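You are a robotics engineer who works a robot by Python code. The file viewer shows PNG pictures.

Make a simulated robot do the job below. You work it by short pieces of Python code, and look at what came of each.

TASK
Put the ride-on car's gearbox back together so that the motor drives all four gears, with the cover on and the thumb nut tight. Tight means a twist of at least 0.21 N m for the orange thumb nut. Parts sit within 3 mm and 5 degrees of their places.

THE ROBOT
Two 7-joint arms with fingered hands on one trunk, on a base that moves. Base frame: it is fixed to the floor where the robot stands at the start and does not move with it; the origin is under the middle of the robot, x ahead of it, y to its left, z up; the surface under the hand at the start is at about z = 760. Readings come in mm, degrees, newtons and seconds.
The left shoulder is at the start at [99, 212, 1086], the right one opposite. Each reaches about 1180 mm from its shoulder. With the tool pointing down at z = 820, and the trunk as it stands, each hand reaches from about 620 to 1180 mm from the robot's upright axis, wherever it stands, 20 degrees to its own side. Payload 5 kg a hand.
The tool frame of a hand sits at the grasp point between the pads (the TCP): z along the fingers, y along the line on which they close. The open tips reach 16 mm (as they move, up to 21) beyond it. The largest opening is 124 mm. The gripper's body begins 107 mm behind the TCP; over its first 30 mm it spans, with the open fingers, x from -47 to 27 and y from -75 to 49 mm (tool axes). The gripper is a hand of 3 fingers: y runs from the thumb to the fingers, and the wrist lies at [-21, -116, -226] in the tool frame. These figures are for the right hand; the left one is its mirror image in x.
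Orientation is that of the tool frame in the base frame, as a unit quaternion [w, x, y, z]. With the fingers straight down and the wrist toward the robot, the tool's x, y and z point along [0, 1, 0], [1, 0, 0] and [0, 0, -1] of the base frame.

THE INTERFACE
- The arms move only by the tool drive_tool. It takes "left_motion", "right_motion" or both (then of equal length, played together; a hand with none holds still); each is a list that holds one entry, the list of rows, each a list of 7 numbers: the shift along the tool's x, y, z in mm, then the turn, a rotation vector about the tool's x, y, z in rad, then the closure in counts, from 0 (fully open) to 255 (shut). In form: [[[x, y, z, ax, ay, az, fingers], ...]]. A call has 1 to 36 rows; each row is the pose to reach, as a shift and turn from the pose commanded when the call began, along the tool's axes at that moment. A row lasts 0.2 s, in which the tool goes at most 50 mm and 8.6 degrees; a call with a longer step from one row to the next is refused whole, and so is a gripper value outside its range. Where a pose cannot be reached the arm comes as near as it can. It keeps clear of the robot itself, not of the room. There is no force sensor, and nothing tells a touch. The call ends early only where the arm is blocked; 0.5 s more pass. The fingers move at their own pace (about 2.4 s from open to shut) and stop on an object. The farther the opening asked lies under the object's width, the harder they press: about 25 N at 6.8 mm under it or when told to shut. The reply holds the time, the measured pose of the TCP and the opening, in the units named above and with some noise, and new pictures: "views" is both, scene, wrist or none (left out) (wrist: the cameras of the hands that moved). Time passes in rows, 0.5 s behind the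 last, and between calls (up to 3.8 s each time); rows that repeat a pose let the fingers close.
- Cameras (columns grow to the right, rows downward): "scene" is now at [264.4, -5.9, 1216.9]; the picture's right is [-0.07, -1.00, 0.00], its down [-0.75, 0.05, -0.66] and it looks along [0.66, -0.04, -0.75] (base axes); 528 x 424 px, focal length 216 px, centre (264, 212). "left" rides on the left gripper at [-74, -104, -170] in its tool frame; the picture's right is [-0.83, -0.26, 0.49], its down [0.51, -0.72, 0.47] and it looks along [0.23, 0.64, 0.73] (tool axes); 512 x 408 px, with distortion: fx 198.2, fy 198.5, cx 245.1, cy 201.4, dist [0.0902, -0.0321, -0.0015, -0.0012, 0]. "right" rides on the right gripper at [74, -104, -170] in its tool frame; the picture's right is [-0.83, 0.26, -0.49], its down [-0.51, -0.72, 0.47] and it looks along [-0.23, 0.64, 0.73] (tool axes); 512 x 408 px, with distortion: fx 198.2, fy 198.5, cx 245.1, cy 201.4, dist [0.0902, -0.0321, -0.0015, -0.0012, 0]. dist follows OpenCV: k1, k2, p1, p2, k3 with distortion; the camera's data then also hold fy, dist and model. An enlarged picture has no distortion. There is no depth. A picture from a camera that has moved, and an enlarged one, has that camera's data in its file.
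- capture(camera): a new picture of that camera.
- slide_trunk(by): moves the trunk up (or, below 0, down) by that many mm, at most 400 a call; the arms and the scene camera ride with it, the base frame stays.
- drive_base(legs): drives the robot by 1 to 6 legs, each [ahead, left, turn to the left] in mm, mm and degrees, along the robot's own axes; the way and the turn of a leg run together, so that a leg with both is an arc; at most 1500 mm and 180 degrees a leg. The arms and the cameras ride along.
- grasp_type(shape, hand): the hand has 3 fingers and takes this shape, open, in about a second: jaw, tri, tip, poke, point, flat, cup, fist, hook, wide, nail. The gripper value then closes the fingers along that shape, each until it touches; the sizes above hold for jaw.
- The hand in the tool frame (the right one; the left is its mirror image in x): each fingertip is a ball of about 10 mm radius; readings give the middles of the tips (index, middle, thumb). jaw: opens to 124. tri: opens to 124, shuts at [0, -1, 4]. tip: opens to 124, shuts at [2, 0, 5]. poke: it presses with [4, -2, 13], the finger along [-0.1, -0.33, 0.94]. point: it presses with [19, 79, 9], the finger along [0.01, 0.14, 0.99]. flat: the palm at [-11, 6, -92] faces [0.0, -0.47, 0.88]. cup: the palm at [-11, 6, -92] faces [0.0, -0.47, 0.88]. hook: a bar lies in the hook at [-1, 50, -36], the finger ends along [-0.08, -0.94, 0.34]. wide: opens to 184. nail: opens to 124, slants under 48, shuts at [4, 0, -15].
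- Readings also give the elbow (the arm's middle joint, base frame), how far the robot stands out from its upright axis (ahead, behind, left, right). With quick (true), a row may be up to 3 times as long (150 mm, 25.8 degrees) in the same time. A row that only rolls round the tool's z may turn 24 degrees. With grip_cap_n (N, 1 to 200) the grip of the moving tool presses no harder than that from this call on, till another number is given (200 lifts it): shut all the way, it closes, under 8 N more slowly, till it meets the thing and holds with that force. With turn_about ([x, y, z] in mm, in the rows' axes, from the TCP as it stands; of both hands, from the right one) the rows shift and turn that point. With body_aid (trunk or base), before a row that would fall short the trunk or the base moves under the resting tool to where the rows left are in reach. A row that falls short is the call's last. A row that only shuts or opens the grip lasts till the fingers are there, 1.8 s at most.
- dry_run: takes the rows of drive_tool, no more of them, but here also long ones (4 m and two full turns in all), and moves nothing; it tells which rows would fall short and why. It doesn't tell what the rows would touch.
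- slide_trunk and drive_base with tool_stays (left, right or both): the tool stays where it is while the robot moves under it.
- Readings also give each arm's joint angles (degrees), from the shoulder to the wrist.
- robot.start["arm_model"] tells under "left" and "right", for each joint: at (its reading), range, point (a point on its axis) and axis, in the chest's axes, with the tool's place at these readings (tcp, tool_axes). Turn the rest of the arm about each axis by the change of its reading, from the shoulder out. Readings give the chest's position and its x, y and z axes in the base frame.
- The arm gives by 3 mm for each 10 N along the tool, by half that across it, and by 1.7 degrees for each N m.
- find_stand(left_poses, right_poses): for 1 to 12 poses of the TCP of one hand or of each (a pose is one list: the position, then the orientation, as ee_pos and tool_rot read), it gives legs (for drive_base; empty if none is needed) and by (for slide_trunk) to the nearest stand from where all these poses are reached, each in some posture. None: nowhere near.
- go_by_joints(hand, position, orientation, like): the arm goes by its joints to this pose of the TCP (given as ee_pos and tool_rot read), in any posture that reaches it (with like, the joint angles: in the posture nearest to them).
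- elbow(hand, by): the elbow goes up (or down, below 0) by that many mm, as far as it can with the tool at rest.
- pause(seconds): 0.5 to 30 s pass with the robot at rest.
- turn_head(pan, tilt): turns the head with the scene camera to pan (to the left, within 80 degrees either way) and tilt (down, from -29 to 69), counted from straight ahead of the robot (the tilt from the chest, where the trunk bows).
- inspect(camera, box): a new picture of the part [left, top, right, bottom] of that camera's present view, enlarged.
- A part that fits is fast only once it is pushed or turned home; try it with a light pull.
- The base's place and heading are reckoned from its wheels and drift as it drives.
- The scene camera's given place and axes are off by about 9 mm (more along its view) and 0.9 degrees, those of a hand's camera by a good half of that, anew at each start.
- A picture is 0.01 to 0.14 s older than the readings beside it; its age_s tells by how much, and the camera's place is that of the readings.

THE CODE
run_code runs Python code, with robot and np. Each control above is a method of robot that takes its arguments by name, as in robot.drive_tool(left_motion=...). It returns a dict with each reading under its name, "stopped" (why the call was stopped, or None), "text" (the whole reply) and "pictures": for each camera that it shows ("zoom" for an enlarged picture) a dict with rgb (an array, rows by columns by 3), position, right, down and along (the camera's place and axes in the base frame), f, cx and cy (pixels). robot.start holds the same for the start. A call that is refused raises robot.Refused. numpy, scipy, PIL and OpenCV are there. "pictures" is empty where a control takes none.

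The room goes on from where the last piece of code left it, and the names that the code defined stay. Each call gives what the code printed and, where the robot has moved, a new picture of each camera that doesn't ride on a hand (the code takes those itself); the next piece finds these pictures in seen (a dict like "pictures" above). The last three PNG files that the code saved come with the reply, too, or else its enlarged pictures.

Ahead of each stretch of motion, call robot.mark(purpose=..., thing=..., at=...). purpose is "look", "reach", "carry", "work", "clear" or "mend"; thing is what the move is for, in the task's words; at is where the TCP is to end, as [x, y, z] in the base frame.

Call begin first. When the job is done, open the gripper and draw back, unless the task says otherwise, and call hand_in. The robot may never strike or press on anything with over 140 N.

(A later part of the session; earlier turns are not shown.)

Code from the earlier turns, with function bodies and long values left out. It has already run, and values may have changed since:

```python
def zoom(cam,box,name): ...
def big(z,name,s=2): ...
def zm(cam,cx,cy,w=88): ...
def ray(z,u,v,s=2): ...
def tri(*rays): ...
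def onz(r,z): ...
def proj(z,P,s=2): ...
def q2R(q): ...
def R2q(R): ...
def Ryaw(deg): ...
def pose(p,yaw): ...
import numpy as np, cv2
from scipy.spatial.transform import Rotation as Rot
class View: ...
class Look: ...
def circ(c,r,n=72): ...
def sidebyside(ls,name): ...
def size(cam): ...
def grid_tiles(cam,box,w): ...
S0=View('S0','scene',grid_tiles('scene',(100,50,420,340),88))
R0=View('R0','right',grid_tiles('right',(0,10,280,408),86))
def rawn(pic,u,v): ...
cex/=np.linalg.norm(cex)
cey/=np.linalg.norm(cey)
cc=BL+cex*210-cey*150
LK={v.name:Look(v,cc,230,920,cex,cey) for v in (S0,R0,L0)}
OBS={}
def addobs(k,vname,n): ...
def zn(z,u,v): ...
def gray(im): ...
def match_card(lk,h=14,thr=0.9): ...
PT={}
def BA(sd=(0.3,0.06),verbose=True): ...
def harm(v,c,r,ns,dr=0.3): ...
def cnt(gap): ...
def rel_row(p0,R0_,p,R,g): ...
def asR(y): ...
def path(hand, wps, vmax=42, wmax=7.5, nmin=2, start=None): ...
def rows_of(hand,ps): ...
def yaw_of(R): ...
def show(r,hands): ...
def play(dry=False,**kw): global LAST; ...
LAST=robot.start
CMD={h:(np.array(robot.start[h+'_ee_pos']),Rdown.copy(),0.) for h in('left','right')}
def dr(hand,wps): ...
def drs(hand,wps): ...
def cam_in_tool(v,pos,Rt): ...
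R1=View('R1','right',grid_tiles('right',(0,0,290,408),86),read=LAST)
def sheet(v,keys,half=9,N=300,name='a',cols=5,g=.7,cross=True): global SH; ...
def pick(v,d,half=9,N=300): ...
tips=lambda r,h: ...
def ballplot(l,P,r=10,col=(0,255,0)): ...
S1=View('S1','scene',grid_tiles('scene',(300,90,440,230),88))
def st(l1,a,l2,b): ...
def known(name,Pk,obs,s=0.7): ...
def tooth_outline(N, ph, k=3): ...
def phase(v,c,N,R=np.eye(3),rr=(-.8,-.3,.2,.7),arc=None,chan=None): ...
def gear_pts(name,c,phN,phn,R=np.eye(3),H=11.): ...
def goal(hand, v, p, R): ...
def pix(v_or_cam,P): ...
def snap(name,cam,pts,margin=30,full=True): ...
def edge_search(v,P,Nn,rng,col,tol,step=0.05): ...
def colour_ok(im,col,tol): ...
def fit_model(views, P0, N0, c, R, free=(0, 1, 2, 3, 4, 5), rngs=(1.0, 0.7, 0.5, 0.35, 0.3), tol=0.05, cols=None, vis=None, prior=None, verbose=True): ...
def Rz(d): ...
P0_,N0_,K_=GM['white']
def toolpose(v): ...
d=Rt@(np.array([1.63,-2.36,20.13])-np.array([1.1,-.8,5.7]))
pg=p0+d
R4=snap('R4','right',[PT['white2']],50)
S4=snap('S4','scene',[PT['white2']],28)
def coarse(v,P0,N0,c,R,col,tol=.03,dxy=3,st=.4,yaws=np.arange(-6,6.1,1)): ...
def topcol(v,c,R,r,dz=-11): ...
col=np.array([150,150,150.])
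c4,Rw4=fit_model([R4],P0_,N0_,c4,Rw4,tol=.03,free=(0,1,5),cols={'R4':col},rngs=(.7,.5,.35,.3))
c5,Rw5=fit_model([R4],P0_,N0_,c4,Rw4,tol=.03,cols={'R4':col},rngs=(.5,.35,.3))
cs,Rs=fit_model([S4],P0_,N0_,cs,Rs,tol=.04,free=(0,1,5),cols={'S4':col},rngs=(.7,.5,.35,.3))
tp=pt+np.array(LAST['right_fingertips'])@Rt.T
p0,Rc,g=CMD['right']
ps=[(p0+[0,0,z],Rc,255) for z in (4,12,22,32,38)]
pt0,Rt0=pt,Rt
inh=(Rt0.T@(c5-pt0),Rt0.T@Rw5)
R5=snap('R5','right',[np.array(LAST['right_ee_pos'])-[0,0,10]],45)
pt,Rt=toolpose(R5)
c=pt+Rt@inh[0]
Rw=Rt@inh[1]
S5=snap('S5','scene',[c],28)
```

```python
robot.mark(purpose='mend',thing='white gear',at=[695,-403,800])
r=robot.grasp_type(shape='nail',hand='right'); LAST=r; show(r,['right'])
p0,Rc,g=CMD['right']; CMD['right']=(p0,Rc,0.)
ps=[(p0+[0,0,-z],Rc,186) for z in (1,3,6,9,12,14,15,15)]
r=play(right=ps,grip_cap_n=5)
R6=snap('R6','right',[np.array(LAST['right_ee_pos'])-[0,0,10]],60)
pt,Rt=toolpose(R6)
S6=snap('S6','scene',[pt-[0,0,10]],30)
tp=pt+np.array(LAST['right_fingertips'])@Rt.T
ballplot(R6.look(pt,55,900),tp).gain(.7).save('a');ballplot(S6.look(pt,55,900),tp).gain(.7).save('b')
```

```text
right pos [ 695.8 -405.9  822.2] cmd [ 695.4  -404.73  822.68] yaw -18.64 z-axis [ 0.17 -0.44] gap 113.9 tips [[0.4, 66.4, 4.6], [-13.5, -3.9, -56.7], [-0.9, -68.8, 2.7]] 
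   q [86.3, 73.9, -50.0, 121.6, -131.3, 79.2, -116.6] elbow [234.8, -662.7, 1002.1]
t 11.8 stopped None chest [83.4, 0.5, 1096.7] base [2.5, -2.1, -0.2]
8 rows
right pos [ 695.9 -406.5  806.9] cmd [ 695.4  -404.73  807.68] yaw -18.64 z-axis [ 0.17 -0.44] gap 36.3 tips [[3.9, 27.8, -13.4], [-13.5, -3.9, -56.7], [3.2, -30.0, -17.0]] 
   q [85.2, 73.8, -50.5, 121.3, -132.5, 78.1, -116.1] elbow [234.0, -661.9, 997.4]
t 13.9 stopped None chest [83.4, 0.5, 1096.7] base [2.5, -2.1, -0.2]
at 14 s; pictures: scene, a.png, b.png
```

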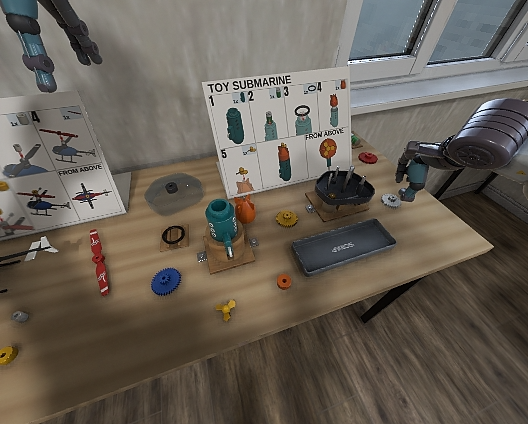

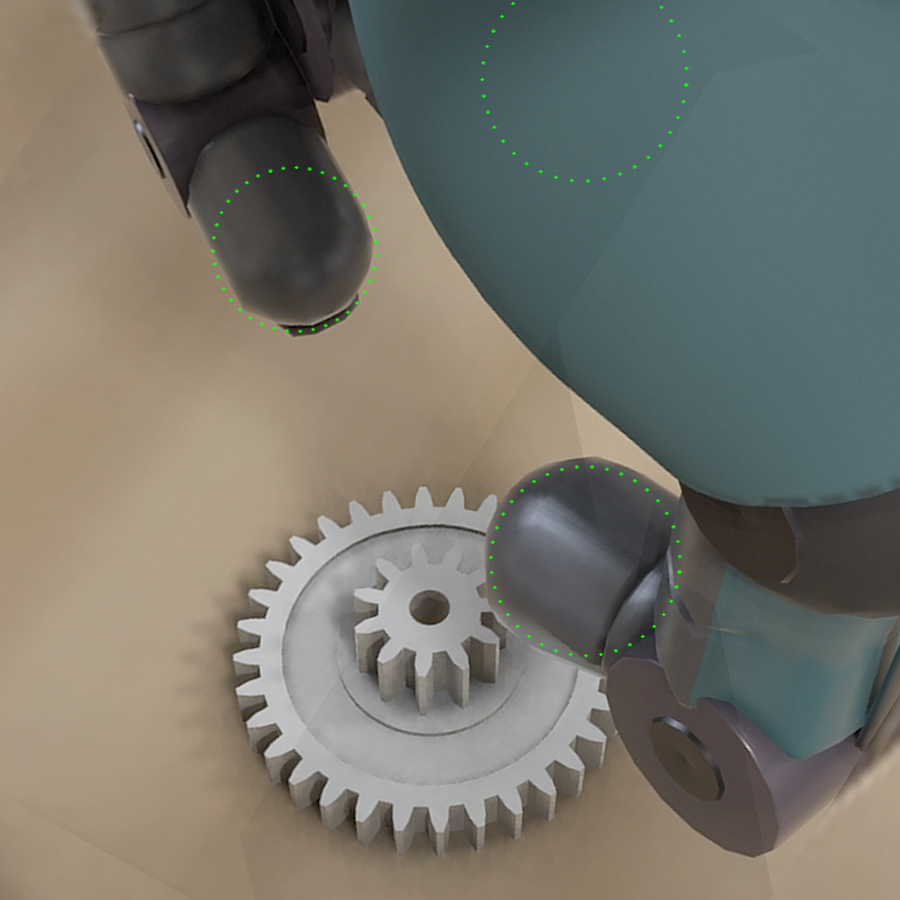

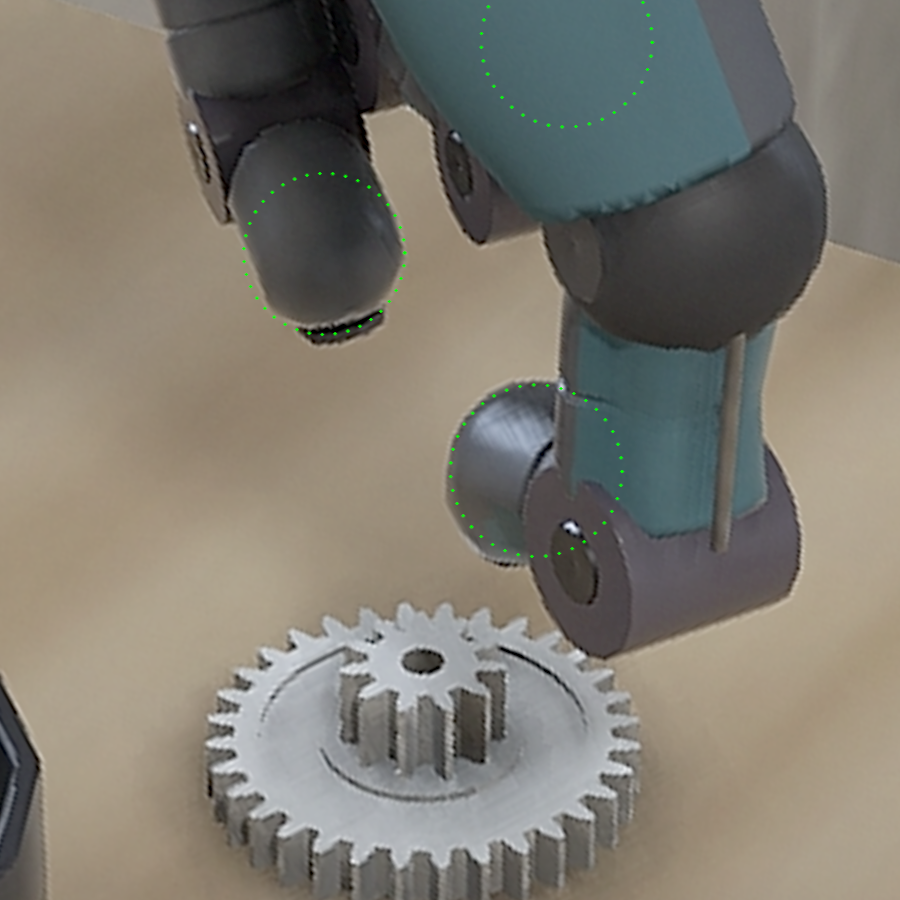

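```python
l1=R6.look(pt,55,900); l2=S6.look(pt,55,900)
for nm,a,b in(('thumb IP pin',(686,760),(572,565)),('index DIP pin',(148,152),(201,155)),('idx nail L',(290,333),(303,338)),('idx nail R',(355,313),(383,325)),('thumb MCP pin',(745,515),(577,258))):
    P,e=st(l1,a,l2,b); print(nm,Rt.T@(P-pt),e)
cw,Rw=coarse(R6,P0_,N0_,onz(R6.ray(l1.n(430,607)),779.4),Rz(0),col,dxy=.8,yaws=np.arange(-180,180,1.))
cw,Rw=fit_model([R6],P0_,N0_,cw,Rw,tol=.03,free=(0,1,5),cols={'R6':col},rngs=(.7,.5,.35,.3))
fit_model([S6],P0_,N0_,cw,Rw,tol=.04,free=(0,1,5),cols={'S6':col})
print('gear in tool',Rt.T@(cw-pt),pt)
sidebyside([R6.top(cw,36,750).dots(cw+P0_@Rw.T,(255,0,0)),S6.look(tp[2]+[0,0,-3],25,750).gain(.6)],'a')
# housing wall corners
lw=[v.top([695,-242,835],95,950).gain(.5) for v in (R0,S0)]
lw[0].save('b');lw[1].save('c')
```

```text
thumb IP pin [ 11.54 -56.09 -23.31] [0.15, 0.15]
index DIP pin [ 12.6  46.6 -19.7] [0.39, 0.39]
idx nail L [ 8.64 23.21 -5.05] [0.39, 0.39]
idx nail R [-0.23 20.56 -5.83] [0.41, 0.41]
thumb MCP pin [ 10.83 -55.49 -63.98] [0.35, 0.35]
fit [('R6', 224, 0.24)] c [ 695.16 -399.75  779.4 ] tilt [0. 0.] yaw -39.00 sd [0.02 0.02 0.04]
fit [('S6', 107, 0.08)] c [ 695.   -399.73  779.4 ] tilt [0. 0.] yaw -39.09 sd [0.06 0.05 0.12]
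gear in tool [ 5.45 -3.01 28.48] [ 696.26 -405.71  807.92]
at 14 s; pictures: a.png, b.png, c.png
```

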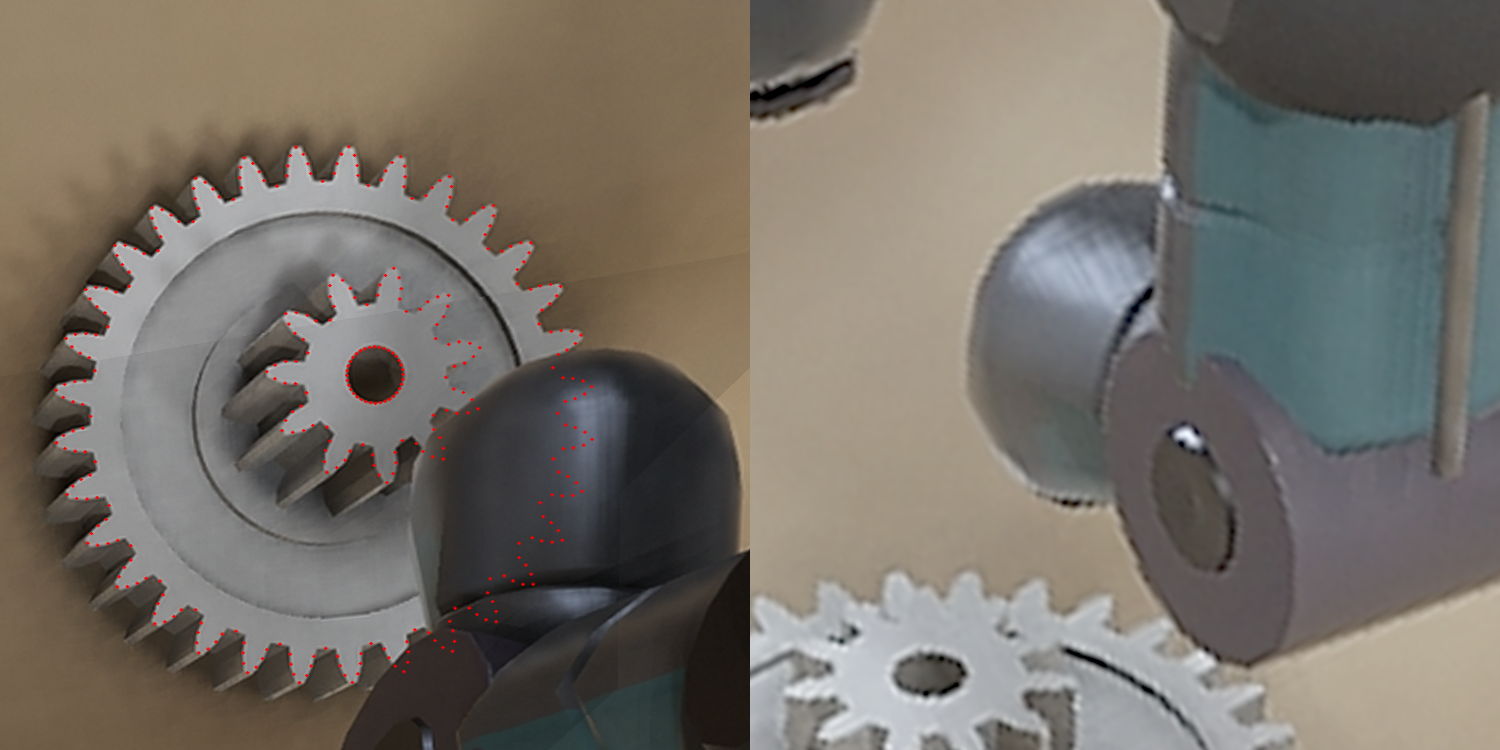

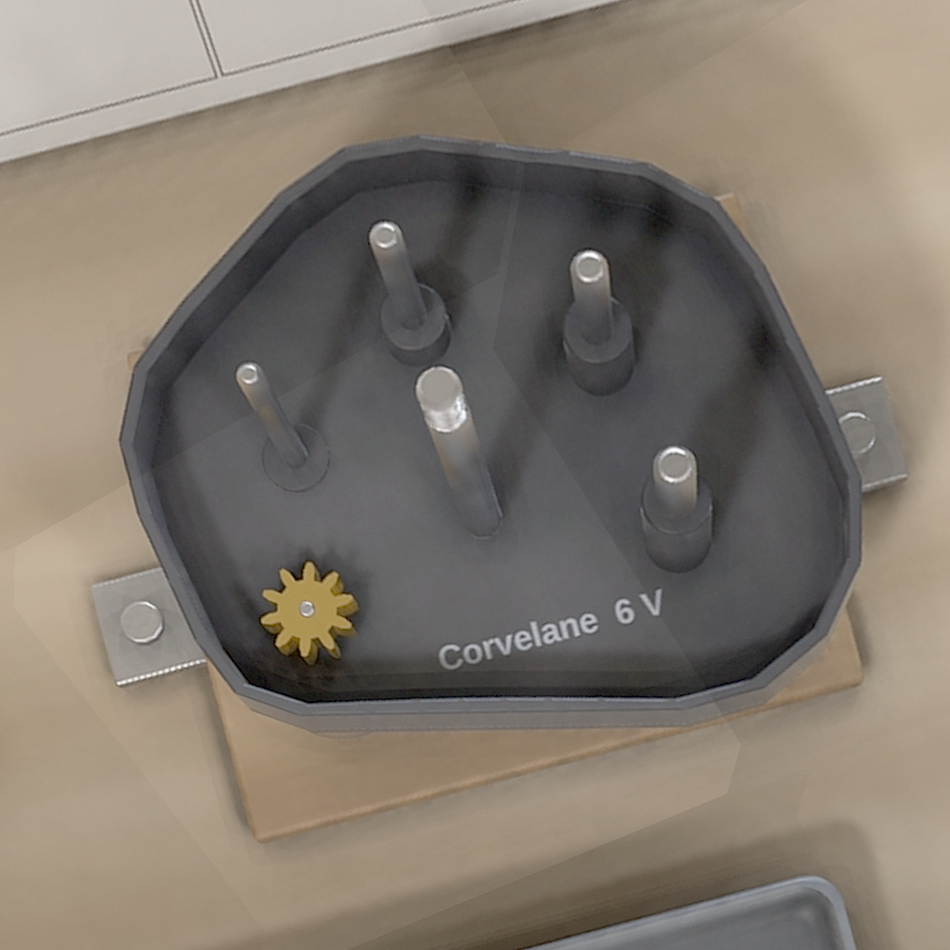

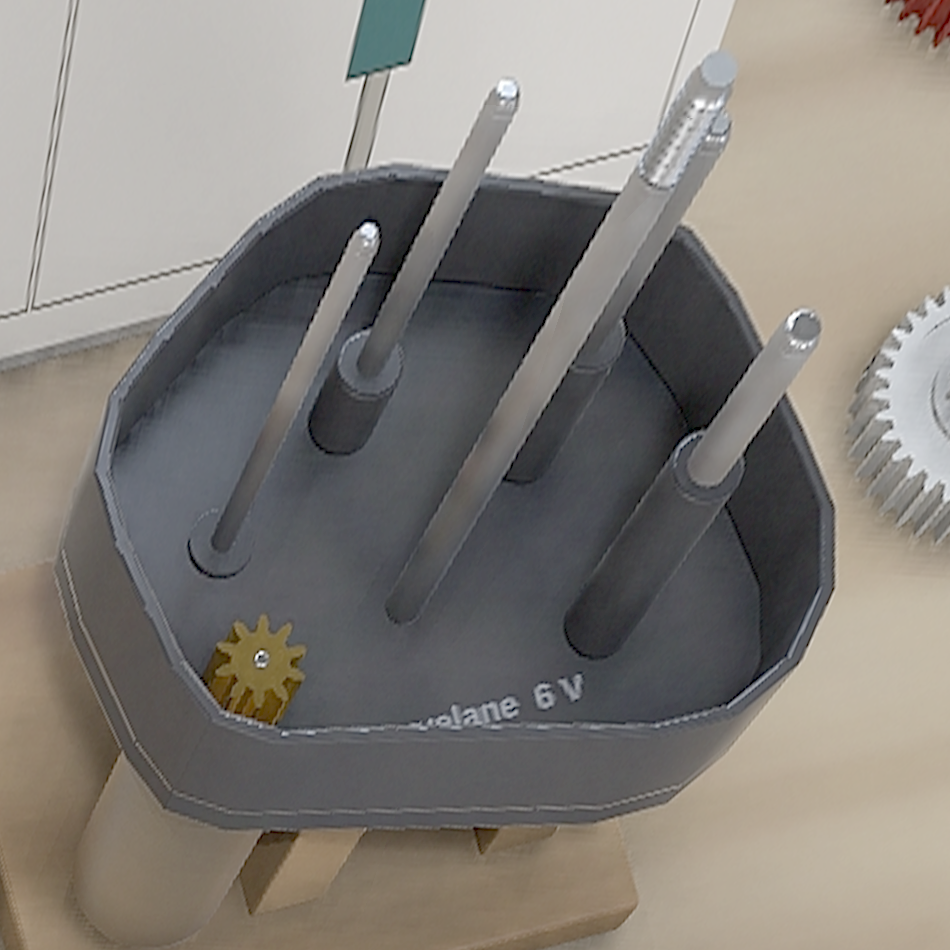

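```python
Rg=Ryaw(-10.5); tg=cw-Rg@np.array([3.7,-1.0,-17.2])
pg,Rc=goal('right',R6,tg,Rg); p0,R0c,g=CMD['right']
robot.mark(purpose='mend',thing='white gear',at=[float(x) for x in tg])
ps=path('right',[(pg+[0,0,16],Rc,194),(pg,Rc,194)],vmax=12)
ps+=[(pg,Rc,255),(pg,Rc,255)]
r=play(right=ps,grip_cap_n=6)
R7=snap('R7','right',[cw],50); S7=snap('S7','scene',[cw],28)
pt,Rt=toolpose(R7); print('actual',pt,'wanted',tg,yaw_of(Rt),np.degrees(Rt[:2,2]))
c7,Rw7=coarse(R7,P0_,N0_,cw,Rw,col)
c7,Rw7=fit_model([R7],P0_,N0_,c7,Rw7,tol=.03,free=(0,1,5),cols={'R7':col},rngs=(.7,.5,.35,.3))
c7b,Rw7b=fit_model([R7],P0_,N0_,c7,Rw7,tol=.03,cols={'R7':col},rngs=(.5,.35,.3))
print('gear in tool',Rt.T@(c7-pt),Rt.T@(c7b-pt))
tp=pt+np.array(LAST['right_fingertips'])@Rt.T
sidebyside([ballplot(R7.look(c7,35,750),tp).gain(.8).dots(c7+P0_@Rw7.T,(255,0,0)),ballplot(S7.look(c7,35,750),tp).gain(.8)],'a')
```

```text
8 rows
right pos [ 696.4 -403.7  763.2] cmd [ 694.62 -402.59  761.96] yaw -10.39 z-axis [0.09 0.07] gap 16.6 tips [[6.3, 11.7, -15.0], [-13.5, -3.9, -56.7], [2.9, -25.9, -15.5]] 
   q [81.1, 75.0, -51.9, 119.7, -132.7, 67.9, -122.4] elbow [224.3, -666.0, 995.7]
t 16.7 stopped None chest [83.2, 0.6, 1096.8] base [2.5, -2.1, -0.2]
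actual [ 695.23 -403.2   763.59] wanted [ 695.47 -403.57  762.2 ] -10.462681325518565 [0.06 0.19]
fit [('R7', 32, 0.35)] c [ 692.14 -398.85  779.4 ] tilt [0. 0.] yaw -42.02 sd [0.06 0.05 0.14]
fit [('R7', 37, 0.27)] c [ 692.07 -398.8   779.38] tilt [-0.83 -0.18] yaw -41.67 sd [0.23 0.23 0.46 0.44 0.42 0.21]
gear in tool [  3.78  -3.82 -15.8 ] [  3.81  -3.9  -15.78]
at 17 s; pictures: scene, a.png
```

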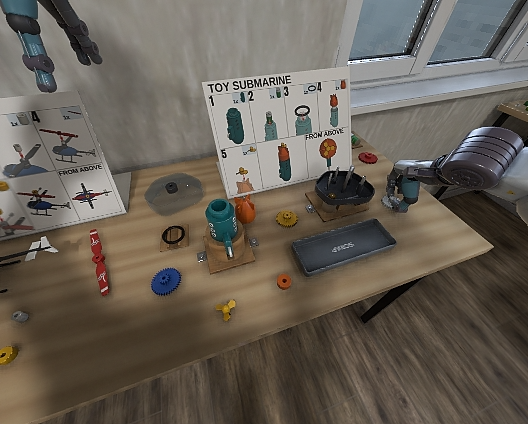

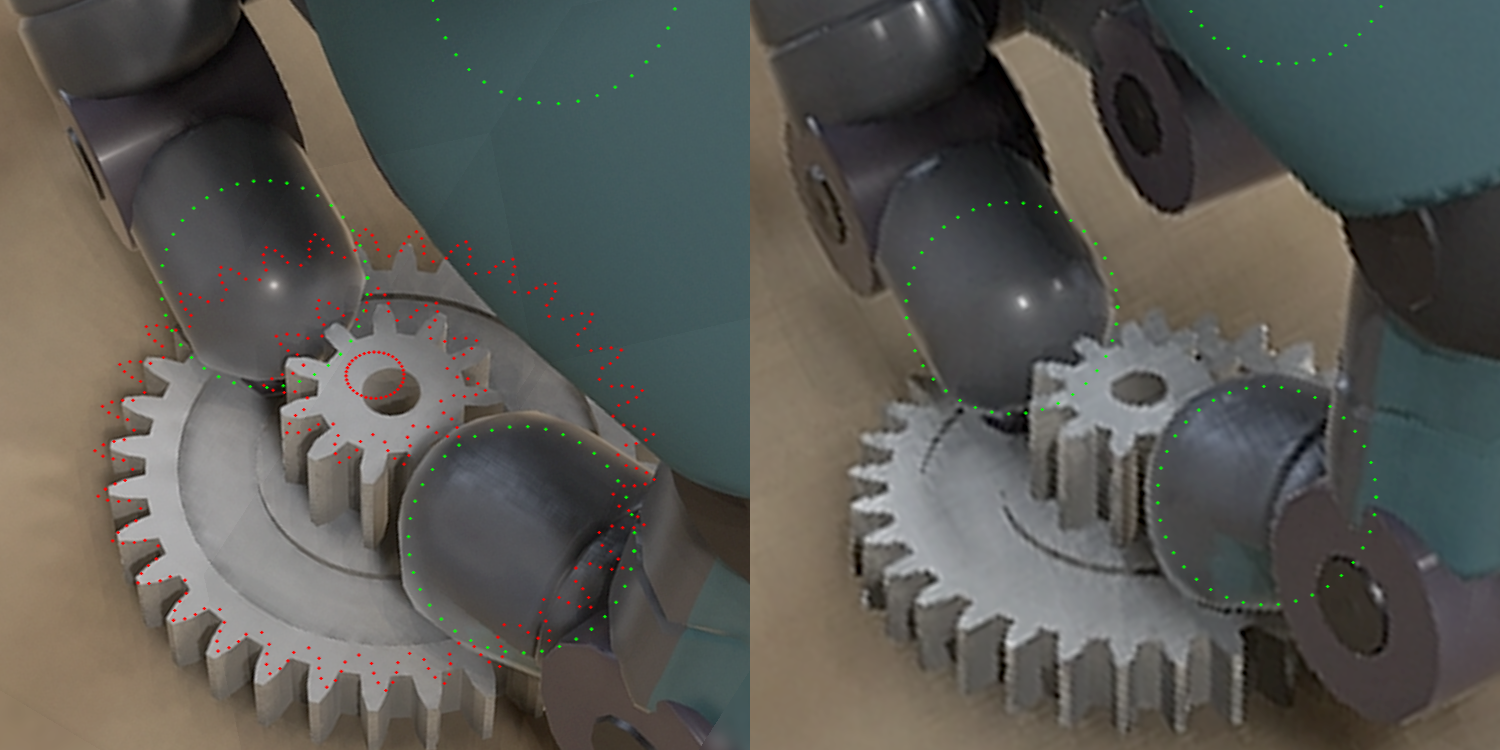

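```python
robot.mark(purpose='carry',thing='white gear',at=[705,-205,820])
p0,Rc,g=CMD['right']
ps=[(p0+[0,0,z],Rc,255) for z in (4,11,19,27,35,42)]
r=play(right=ps)
R8=snap('R8','right',[np.array(LAST['right_ee_pos'])+[0,0,10]],55)
pt,Rt=toolpose(R8); ft=np.array(LAST['right_fingertips']); c=pt+Rt@((ft[0]+ft[2])/2*[1,1,0]+[0,.8,-15.8])
S8=snap('S8','scene',[c],28)
sidebyside([R8.look(c,40,750).gain(.8),S8.look(c,40,750).gain(.8)],'a')
```

```text
6 rows
right pos [ 696.3 -403.   803.3] cmd [ 694.62 -402.59  803.96] yaw -10.39 z-axis [0.09 0.07] gap 16.1 tips [[5.6, 13.7, -14.3], [-13.0, -4.2, -66.5], [2.1, -25.3, -17.2]] 
   q [83.8, 75.4, -49.9, 120.7, -129.1, 71.4, -124.1] elbow [221.5, -668.6, 1005.9]
t 18.4 stopped None chest [83.5, 0.5, 1096.7] base [2.5, -2.1, -0.2]
at 18 s; pictures: scene, a.png
```

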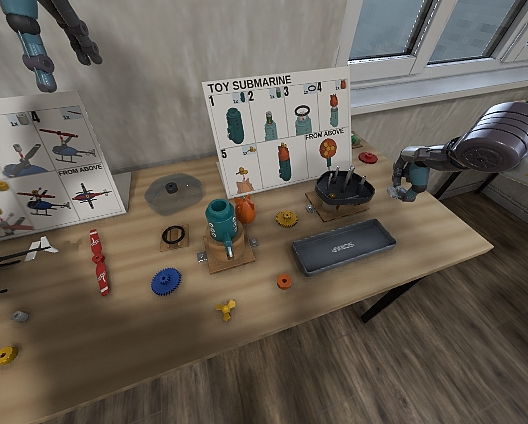

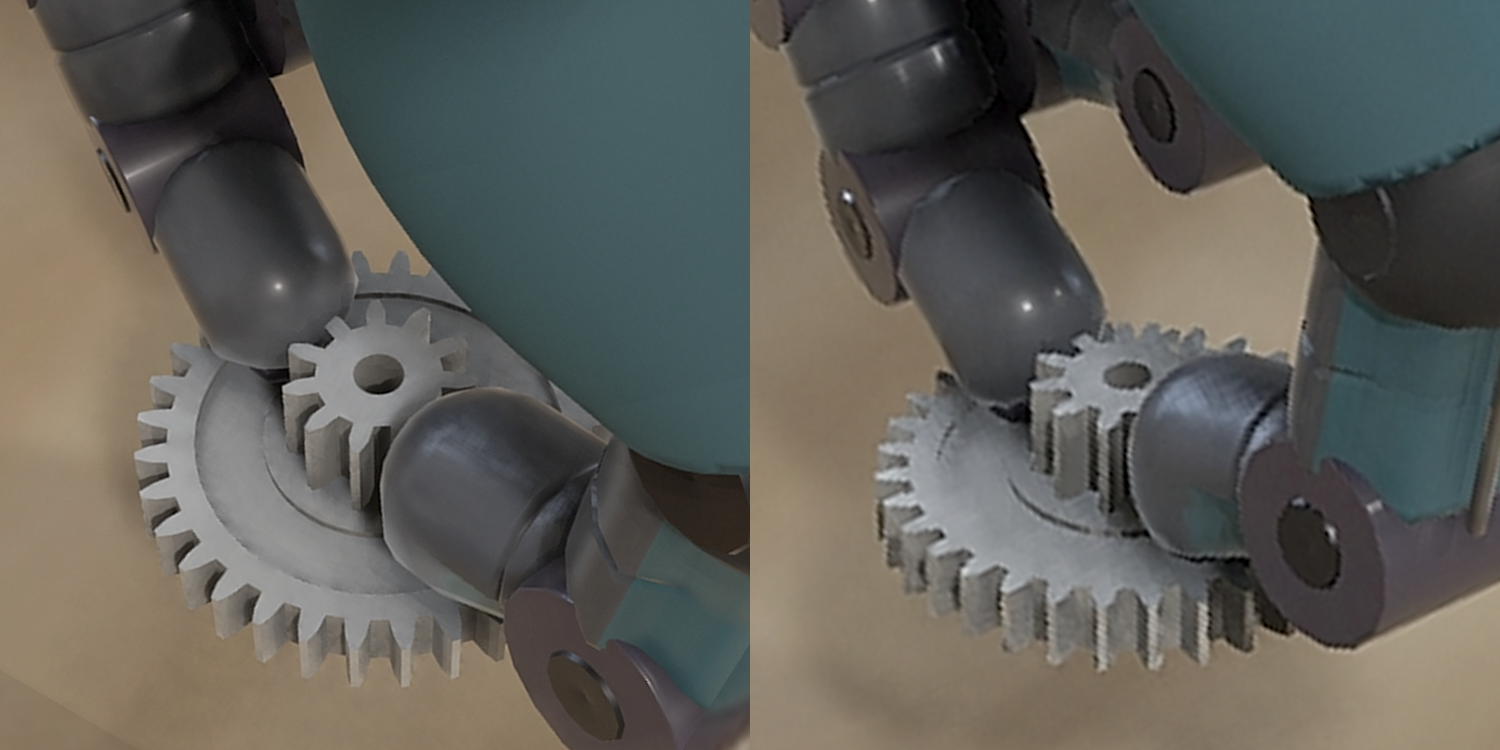

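```python
def coarse2(v,P0,N0,c,R,col,tol=.03,yaws=np.arange(-8,8.1,1),tl=np.arange(-6,6.1,1.5),dz=(0,)):
    Rs=np.array([Rot.from_rotvec(np.radians([a,b,0])).as_matrix()@Rz(y)@R for y in yaws for a in tl for b in tl])
    P=np.einsum('kij,nj->kni',Rs,P0); Nn=np.einsum('kij,nj->kni',Rs,N0); best=(-1,)
    p,_=v.pose(); a_=(p-c)/np.linalg.norm(p-c)
    for z in dz:
        cc_=c+a_*z
        a=v.sample(cc_+P-Nn*.3).astype(float); b=v.sample(cc_+P+Nn*.3).astype(float)
        s=(np.minimum(np.linalg.norm(a-b,axis=-1),60)*colour_ok(a,col,tol)).mean(1); i=s.argmax()
        if s[i]>best[0]: best=(s[i],cc_,Rs[i])
    print('coarse score',best[0]); return best[1:]
l1=R8.look(c,40,750); l2=S8.look(c,40,750)
ch,e=st(l1,(378,374),l2,(376,376)); print(ch,e,c)
ch=onz(R8.ray(l1.n(378,374)),c[2])
c8,Rw8=coarse2(R8,P0_,N0_,ch,Rz(-41),col,dz=(-2,0,2))
c8,Rw8=fit_model([R8],P0_,N0_,c8,Rw8,tol=.03,cols={'R8':col},rngs=(.7,.5,.35,.3))
print('gear in tool',Rt.T@(c8-pt),'axis in tool',np.degrees(Rt.T@Rw8[:,2]))
c8s,Rw8s=fit_model([S8],P0_,N0_,c8,Rw8,tol=.04,cols={'S8':col},free=(0,1),rngs=(1.5,1,.7,.5,.35,.3))
sidebyside([R8.look(c8,35,750).gain(.8).dots(c8+P0_@Rw8.T,(255,0,0)),S8.look(c8,35,750).gain(.8).dots(c8s+P0_@Rw8s.T,(255,0,0))],'a')
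print('motor phase',phase(R0,PT['motor']-[0,0,.5],10,chan=(1,0,-1)),phase(S0,PT['motor']-[0,0,.5],10,chan=(1,0,-1)))
```

```text
[ 690.64 -398.31  818.78] [0.11, 0.11] [ 690.46 -397.83  819.23]
coarse score 26.833902963915655
fit [('R8', 142, 0.21)] c [ 689.93 -397.87  819.79] tilt [ 0.93 -0.17] yaw -38.79 sd [0.12 0.11 0.23 0.18 0.17 0.11]
gear in tool [  3.72  -5.51 -16.37] axis in tool [  0.13   1.   -57.29]
fit [('S8', 58, 0.05)] c [ 689.61 -397.29  819.79] tilt [ 0.93 -0.17] yaw -38.79 sd [0.07 0.07]
motor phase (-3.333606313310919, 18.081644302168748) (-3.3090214948940484, 7.107513746930365)
at 18 s; pictures: a.png
```

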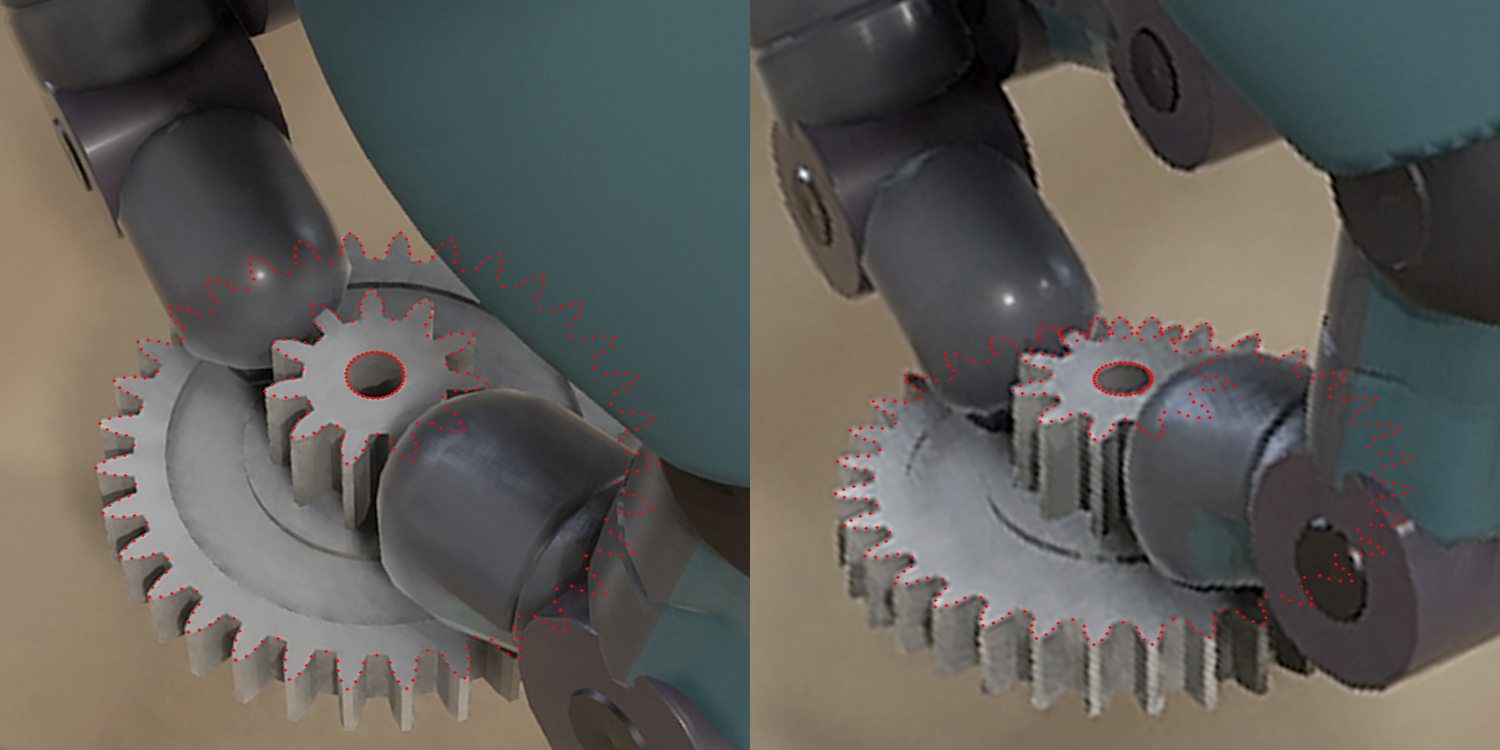

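```python
l2=S8.look(c8,35,750)
o,d=S8.ray(l2.n(403,70)); ot=Rt.T@(o-pt); dt=Rt.T@d
for x in(-2,-4,-6): print(x,ot+dt*(x-ot[0])/dt[0])
S8b=snap('S8b','scene',[pt+[0,0,40]],35)
S8b.look(pt+[0,0,45],70,900).gain(.55).save('a')
# left hand seen by the scene camera for the finger proportions
def mesh_yaw(cA,NA,phA,cB,NB):
    al=np.degrees(np.arctan2(*(cB-cA)[[1,0]])); s=(phA-al)/(360/NA)
    return (al+180-(s+.5)*360/NB)%(360/NB)
print(mesh_yaw(PT['motor'],10,-3.32,PT['p1'],32))
lw=[v.top([695,-242,835],95,950) for v in (R0,S0)]
for a,b in(((120,440),(96,470)),((352,146),(322,176)),((862,562),(834,588)),((651,164),(690,228))):
    print(st(lw[0],a,lw[1],b))
```

```text
-2 [ -2.    -1.47 -45.85]
-4 [ -4.     1.48 -43.61]
-6 [ -6.     4.43 -41.37]
3.493320183400897
(array([ 704.11, -169.35,  827.71]), [0.1, 0.1])
(array([ 764.37, -216.01,  827.08]), [0.35, 0.35])
(array([ 679.48, -319.72,  828.02]), [0.19, 0.19])
(array([ 752.01, -282.05,  834.51]), [6.93, 6.93])
at 18 s; pictures: a.png
```

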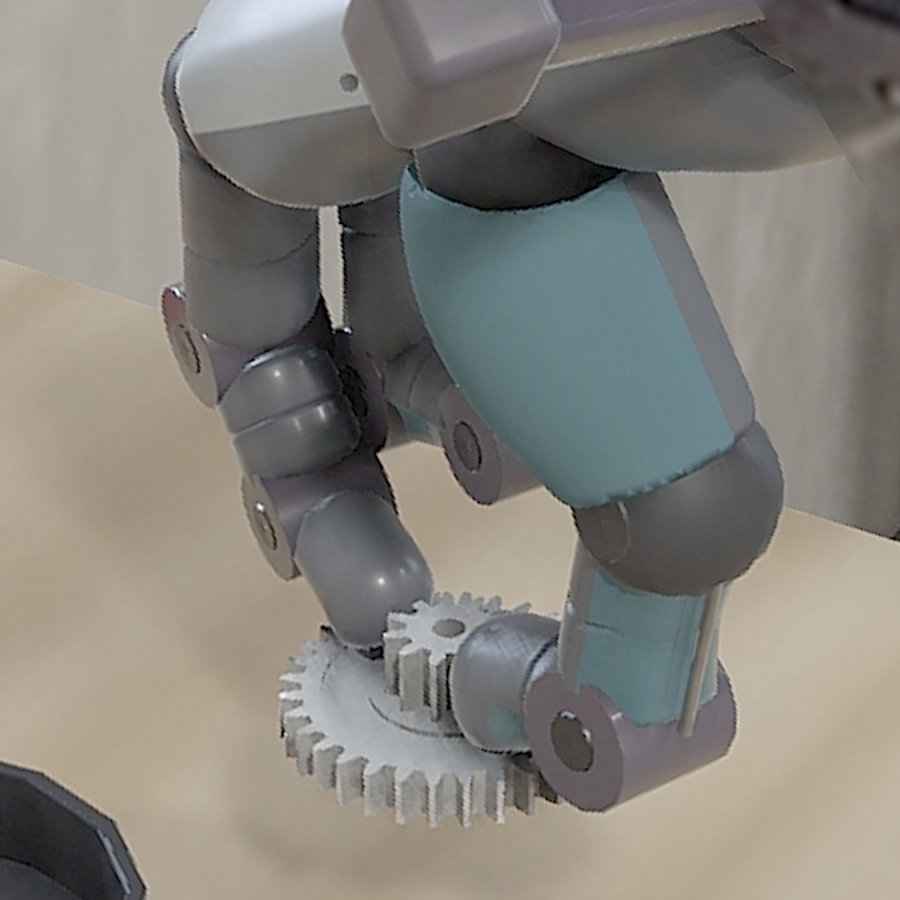

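```python
INH=(Rt.T@(c8-pt)+[0.2,0.3,0.4],Rt.T@Rw8)
def tool_for(cg,Rg,inh=None):
    inh=INH if inh is None else inh
    R=Rg@inh[1].T; return np.asarray(cg,float)-R@inh[0],R
gy=3.49-11.25   # gear yaw
tg,Rg=tool_for(PT['p1']+[0,0,19+6],Rz(gy)); print(tg,yaw_of(Rg))
pg,Rc=goal('right',R8,tg,Rg); p0,R0c,g=CMD['right']
mid=lambda t:Rot.from_rotvec(Rot.from_matrix(Rc@R0c.T).as_rotvec()*t).as_matrix()@R0c
ps=path('right',[([696,-392,880],mid(.1),255),([700,-345,918],mid(.35),255),([707,-250,923],mid(.85),255),(pg+[0,-4,36],Rc,255),(pg,Rc,255)],vmax=28)
play(dry=True,right=ps); print(drs('right',[(pg,Rc),(pg-[0,0,60],Rc)]))
for x in ps: print(x[0],round(yaw_of(x[1]),1))
```

```text
[ 711.56 -204.2   875.63] 20.581058166737247
14 rows: every row is in reach
right fingertips at the last pose, as now bent (base frame): [[722.0, -195.0, 890.0], [712.0, -219.0, 942.0], [687.0, -211.0, 892.0]]
every row is in reach
[ 694.66 -402.31  817.28] -10.5
[ 694.93 -400.35  840.67] -9.9
[ 695.49 -396.09  864.9 ] -8.6
[ 696.26 -389.56  885.5 ] -7.0
[ 697.85 -371.34  905.48] -3.9
[ 699.8  -347.46  917.6 ] -0.2
[ 701.54 -324.16  920.07] 3.8
[ 703.3  -298.55  921.75] 8.2
[ 705.18 -272.2   922.73] 12.6
[ 707.33 -246.53  922.91] 16.2
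[ 710.59 -217.33  917.62] 19.6
[ 711.48 -206.41  905.29] 20.4
[ 711.48 -204.51  886.08] 20.4
[ 711.48 -204.3   876.16] 20.4
at 18 s; pictures: scene
```

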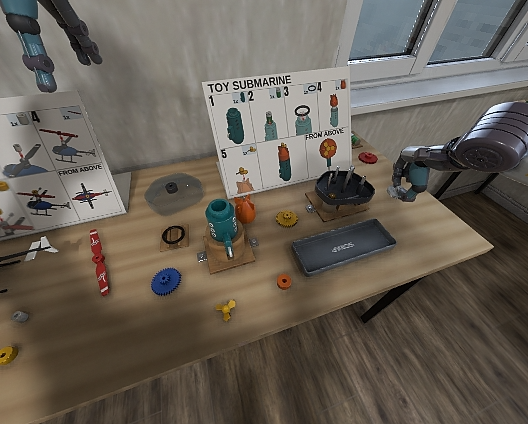

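```python
robot.mark(purpose='carry',thing='white gear',at=[float(x) for x in tg-[0,0,55]])
r=play(right=ps)
R9=View('R9','right',grid_tiles('right',(20,20,300,400),86),read=LAST)
S9=snap('S9','scene',[PT['p1'],PT['p4'],PT['screwL'],PT['stud']],25)
pt,Rt=toolpose(R9); c=pt+Rt@INH[0]; Rw=Rt@INH[1]; print(pt,c,PT['p1'])
R9.look(PT['p1'],90,1000).gain(.7).dots([PT[k] for k in('p1','p2','p3','stud','motor','p1b','screwL','p2b')],(0,255,0),2).save('a')
S9.look(PT['p1'],80,1000).gain(.7).dots([PT[k] for k in('p1','p2','p3','p4','stud','motor','p1b','screwL','p2b')],(0,255,0),2).save('b')
LK['R9']=Look(R9,cc,230,920,cex,cey); LK['R9'].save('c')
```

```text
14 rows
right pos [ 713.7 -206.6  877.1] cmd [ 711.48 -204.3   876.16] yaw 20.11 z-axis [1.13 0.61] gap 16.1 tips [[5.6, 13.7, -14.3], [-13.0, -4.2, -66.5], [2.1, -25.3, -17.2]] 
   q [95.7, 57.9, -51.1, 121.7, -119.8, 77.3, -144.1] elbow [349.6, -604.1, 965.6]
t 21.6 stopped None chest [83.5, 0.5, 1096.4] base [2.5, -2.1, -0.2]
[ 712.02 -205.29  876.66] [ 705.53 -203.57  892.54] [ 705.05 -202.5   866.51]
at 22 s; pictures: scene, a.png, b.png, c.png
```

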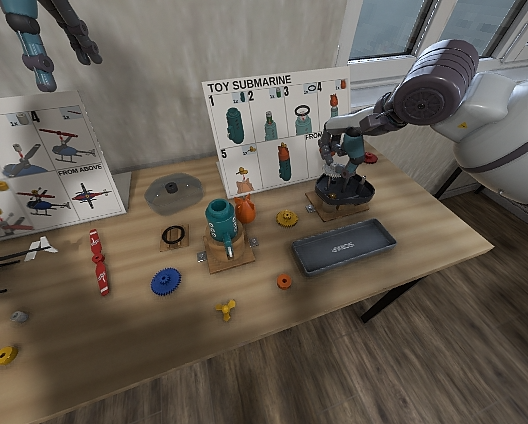

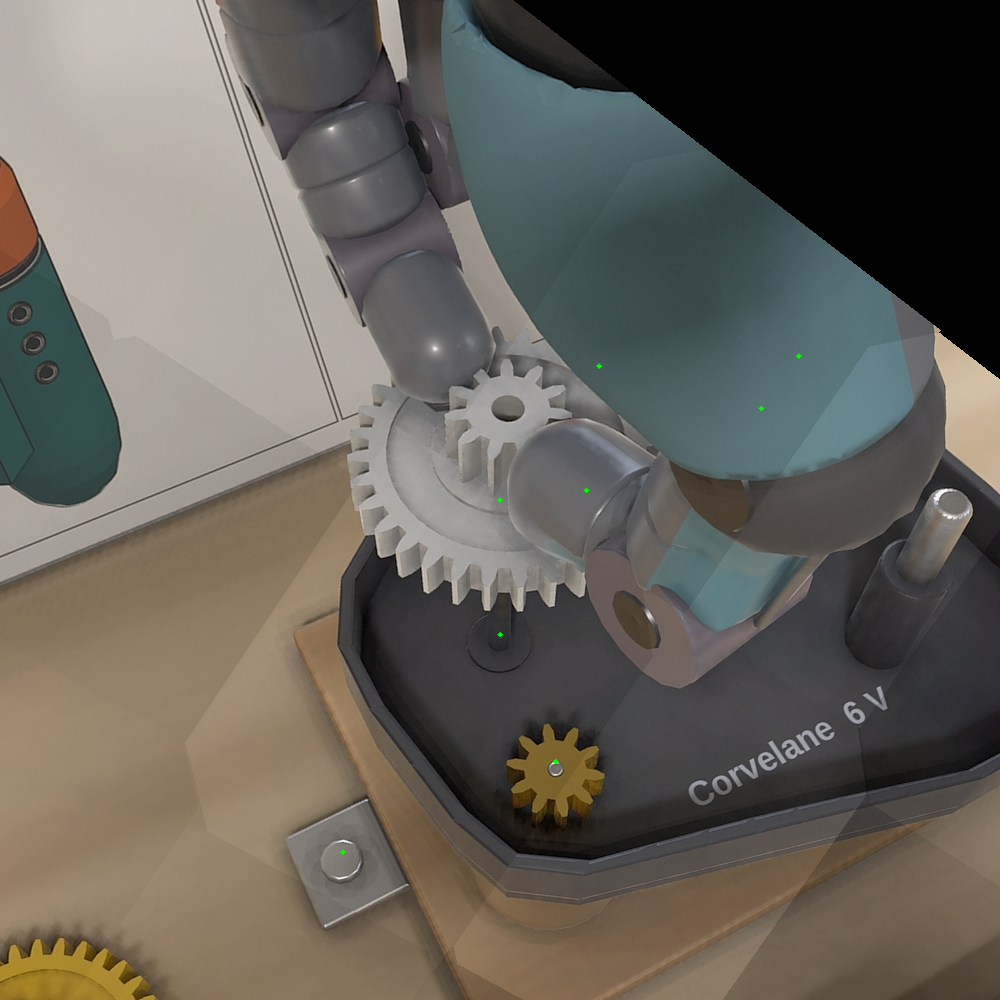

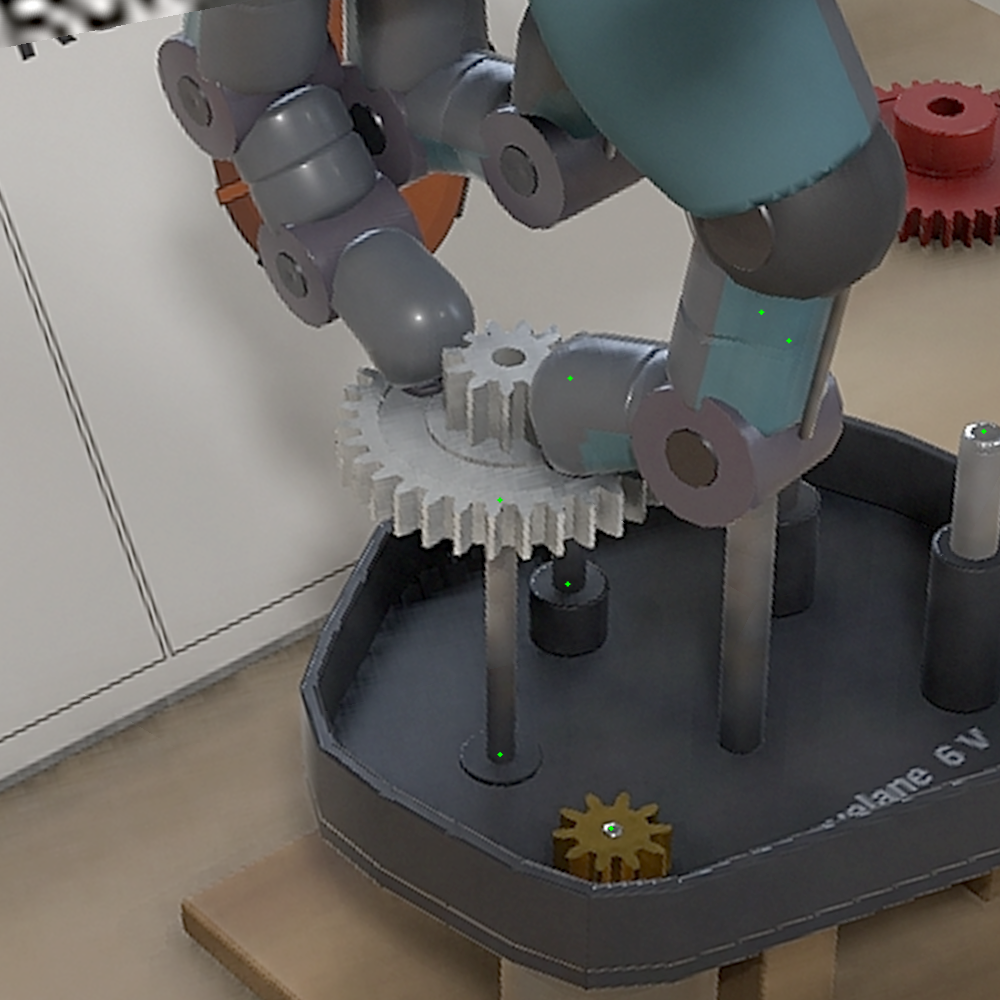

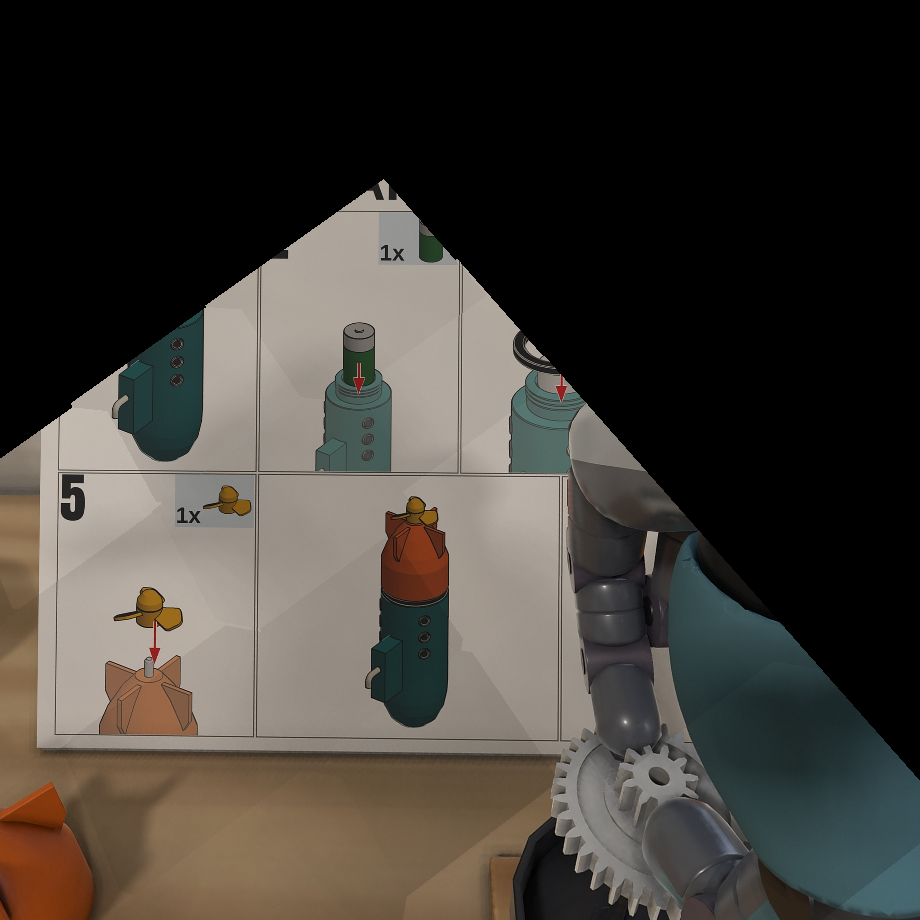

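```python
REF={}
def patch(v,c,half,res=.1): 
    g=gray(v.ortho(c,half,res)); return cv2.GaussianBlur(g,(0,0),2)
def setref(k,v,half):
    c=onz(v.ray(OBS[k][v.name]),PT[k][2]) if k in OBS and v.name in OBS[k] else PT[k]
    if not(k in OBS and v.name in OBS[k]): addobs(k,v.name,v.norm(c))
    REF[k]=(patch(v,c,half),half)
def track(v,keys,rng=3.,thr=.75):
    out=[]
    for k in keys:
        T_,half=REF[k]; S_=patch(v,PT[k],half+rng)
        if S_.min()<1: out.append((k,'out')); continue
        c=cv2.matchTemplate(S_,T_,cv2.TM_CCOEFF_NORMED); _,mx,_,(a,b)=cv2.minMaxLoc(c); n=c.shape[0]-1
        if mx<thr or not(0<a<n and 0<b<n): out.append((k,'no',round(mx,2))); continue
        dx=.5*(c[b,a-1]-c[b,a+1])/(c[b,a-1]-2*c[b,a]+c[b,a+1]); dy=.5*(c[b-1,a]-c[b+1,a])/(c[b-1,a]-2*c[b,a]+c[b+1,a])
        d=np.array([-((b+dy)*.1-rng),-((a+dx)*.1-rng),0]); addobs(k,v.name,v.norm(PT[k]+d)); out.append((k,round(mx,2),tuple(np.round(d[:2],2).tolist())))
    print(v.name,out)
l=R0.top([695,-242,835],95,950)
for k,uv in dict(tC=(470,654),tE=(545,636),t6=(640,607)).items(): PT[k]=onz(R0.ray(l.n(*uv)),812.3); setref(k,R0,5.5)
setref('motor',R0,7); setref('screwL',R0,6); setref('yellow',R0,9); setref('p4',R1,3.6); setref('p3',R1,3.1);setref('red',R1,10)
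for v in (R9,S9,S0,S1,R1): track(v,[k for k in REF if v.name not in OBS[k] or k=='screwL' ])
match_card(LK['R9']); LK['S9']=Look(S9,cc,230,920,cex,cey)
sheet(R9,['p1b','p4','p4b','motor','screwL'],name='a',g=.45); sheet(S9,['p1b','p2b','p4','p4b','screwL'],name='b',g=.45); sheet(R0,['p1b','p2b','p4b','motor','screwL'],name='c',g=.45)
```

```text
R9 [('tC', 0.99, (-1.24, 0.47)), ('tE', 0.99, (-1.21, 0.46)), ('t6', 0.97, (-1.12, 0.45)), ('motor', 0.92, (-1.45, 0.67)), ('screwL', 0.9, (-1.56, 0.64)), ('yellow', 0.99, (-1.56, 0.62)), ('p4', 'no', 0.67), ('p3', 'no', 0.23), ('red', 'out')]
S9 [('tC', 'no', 0.5), ('tE', 0.84, (0.12, -0.2)), ('t6', 0.96, (0.1, -0.23)), ('motor', 0.77, (-0.42, 0.27)), ('screwL', 'no', 0.59), ('yellow', 0.88, (-0.02, -0.06)), ('p4', 'no', 0.27), ('p3', 'no', 0.12), ('red', 0.89, (0.47, -0.44))]
S0 [('tC', 'no', 0.48), ('tE', 0.85, (0.12, -0.04)), ('t6', 0.96, (0.12, -0.05)), ('screwL', 'no', 0.61)]
S1 [('tC', 'no', 0.53), ('tE', 0.85, (0.07, 0.06)), ('t6', 0.97, (0.06, 0.05)), ('motor', 0.76, (-0.49, 0.47)), ('screwL', 'no', 0.58), ('yellow', 'out'), ('p4', 'no', 0.31), ('p3', 'no', 0.22), ('red', 0.89, (-0.09, 0.25))]
R1 [('tC', 'out'), ('tE', 'out'), ('t6', 'no', 0.56), ('motor', 'out'), ('screwL', 'out'), ('yellow', 'out')]
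R9 inl 57 matched 34
at 22 s; pictures: a.png, b.png, c.png
```

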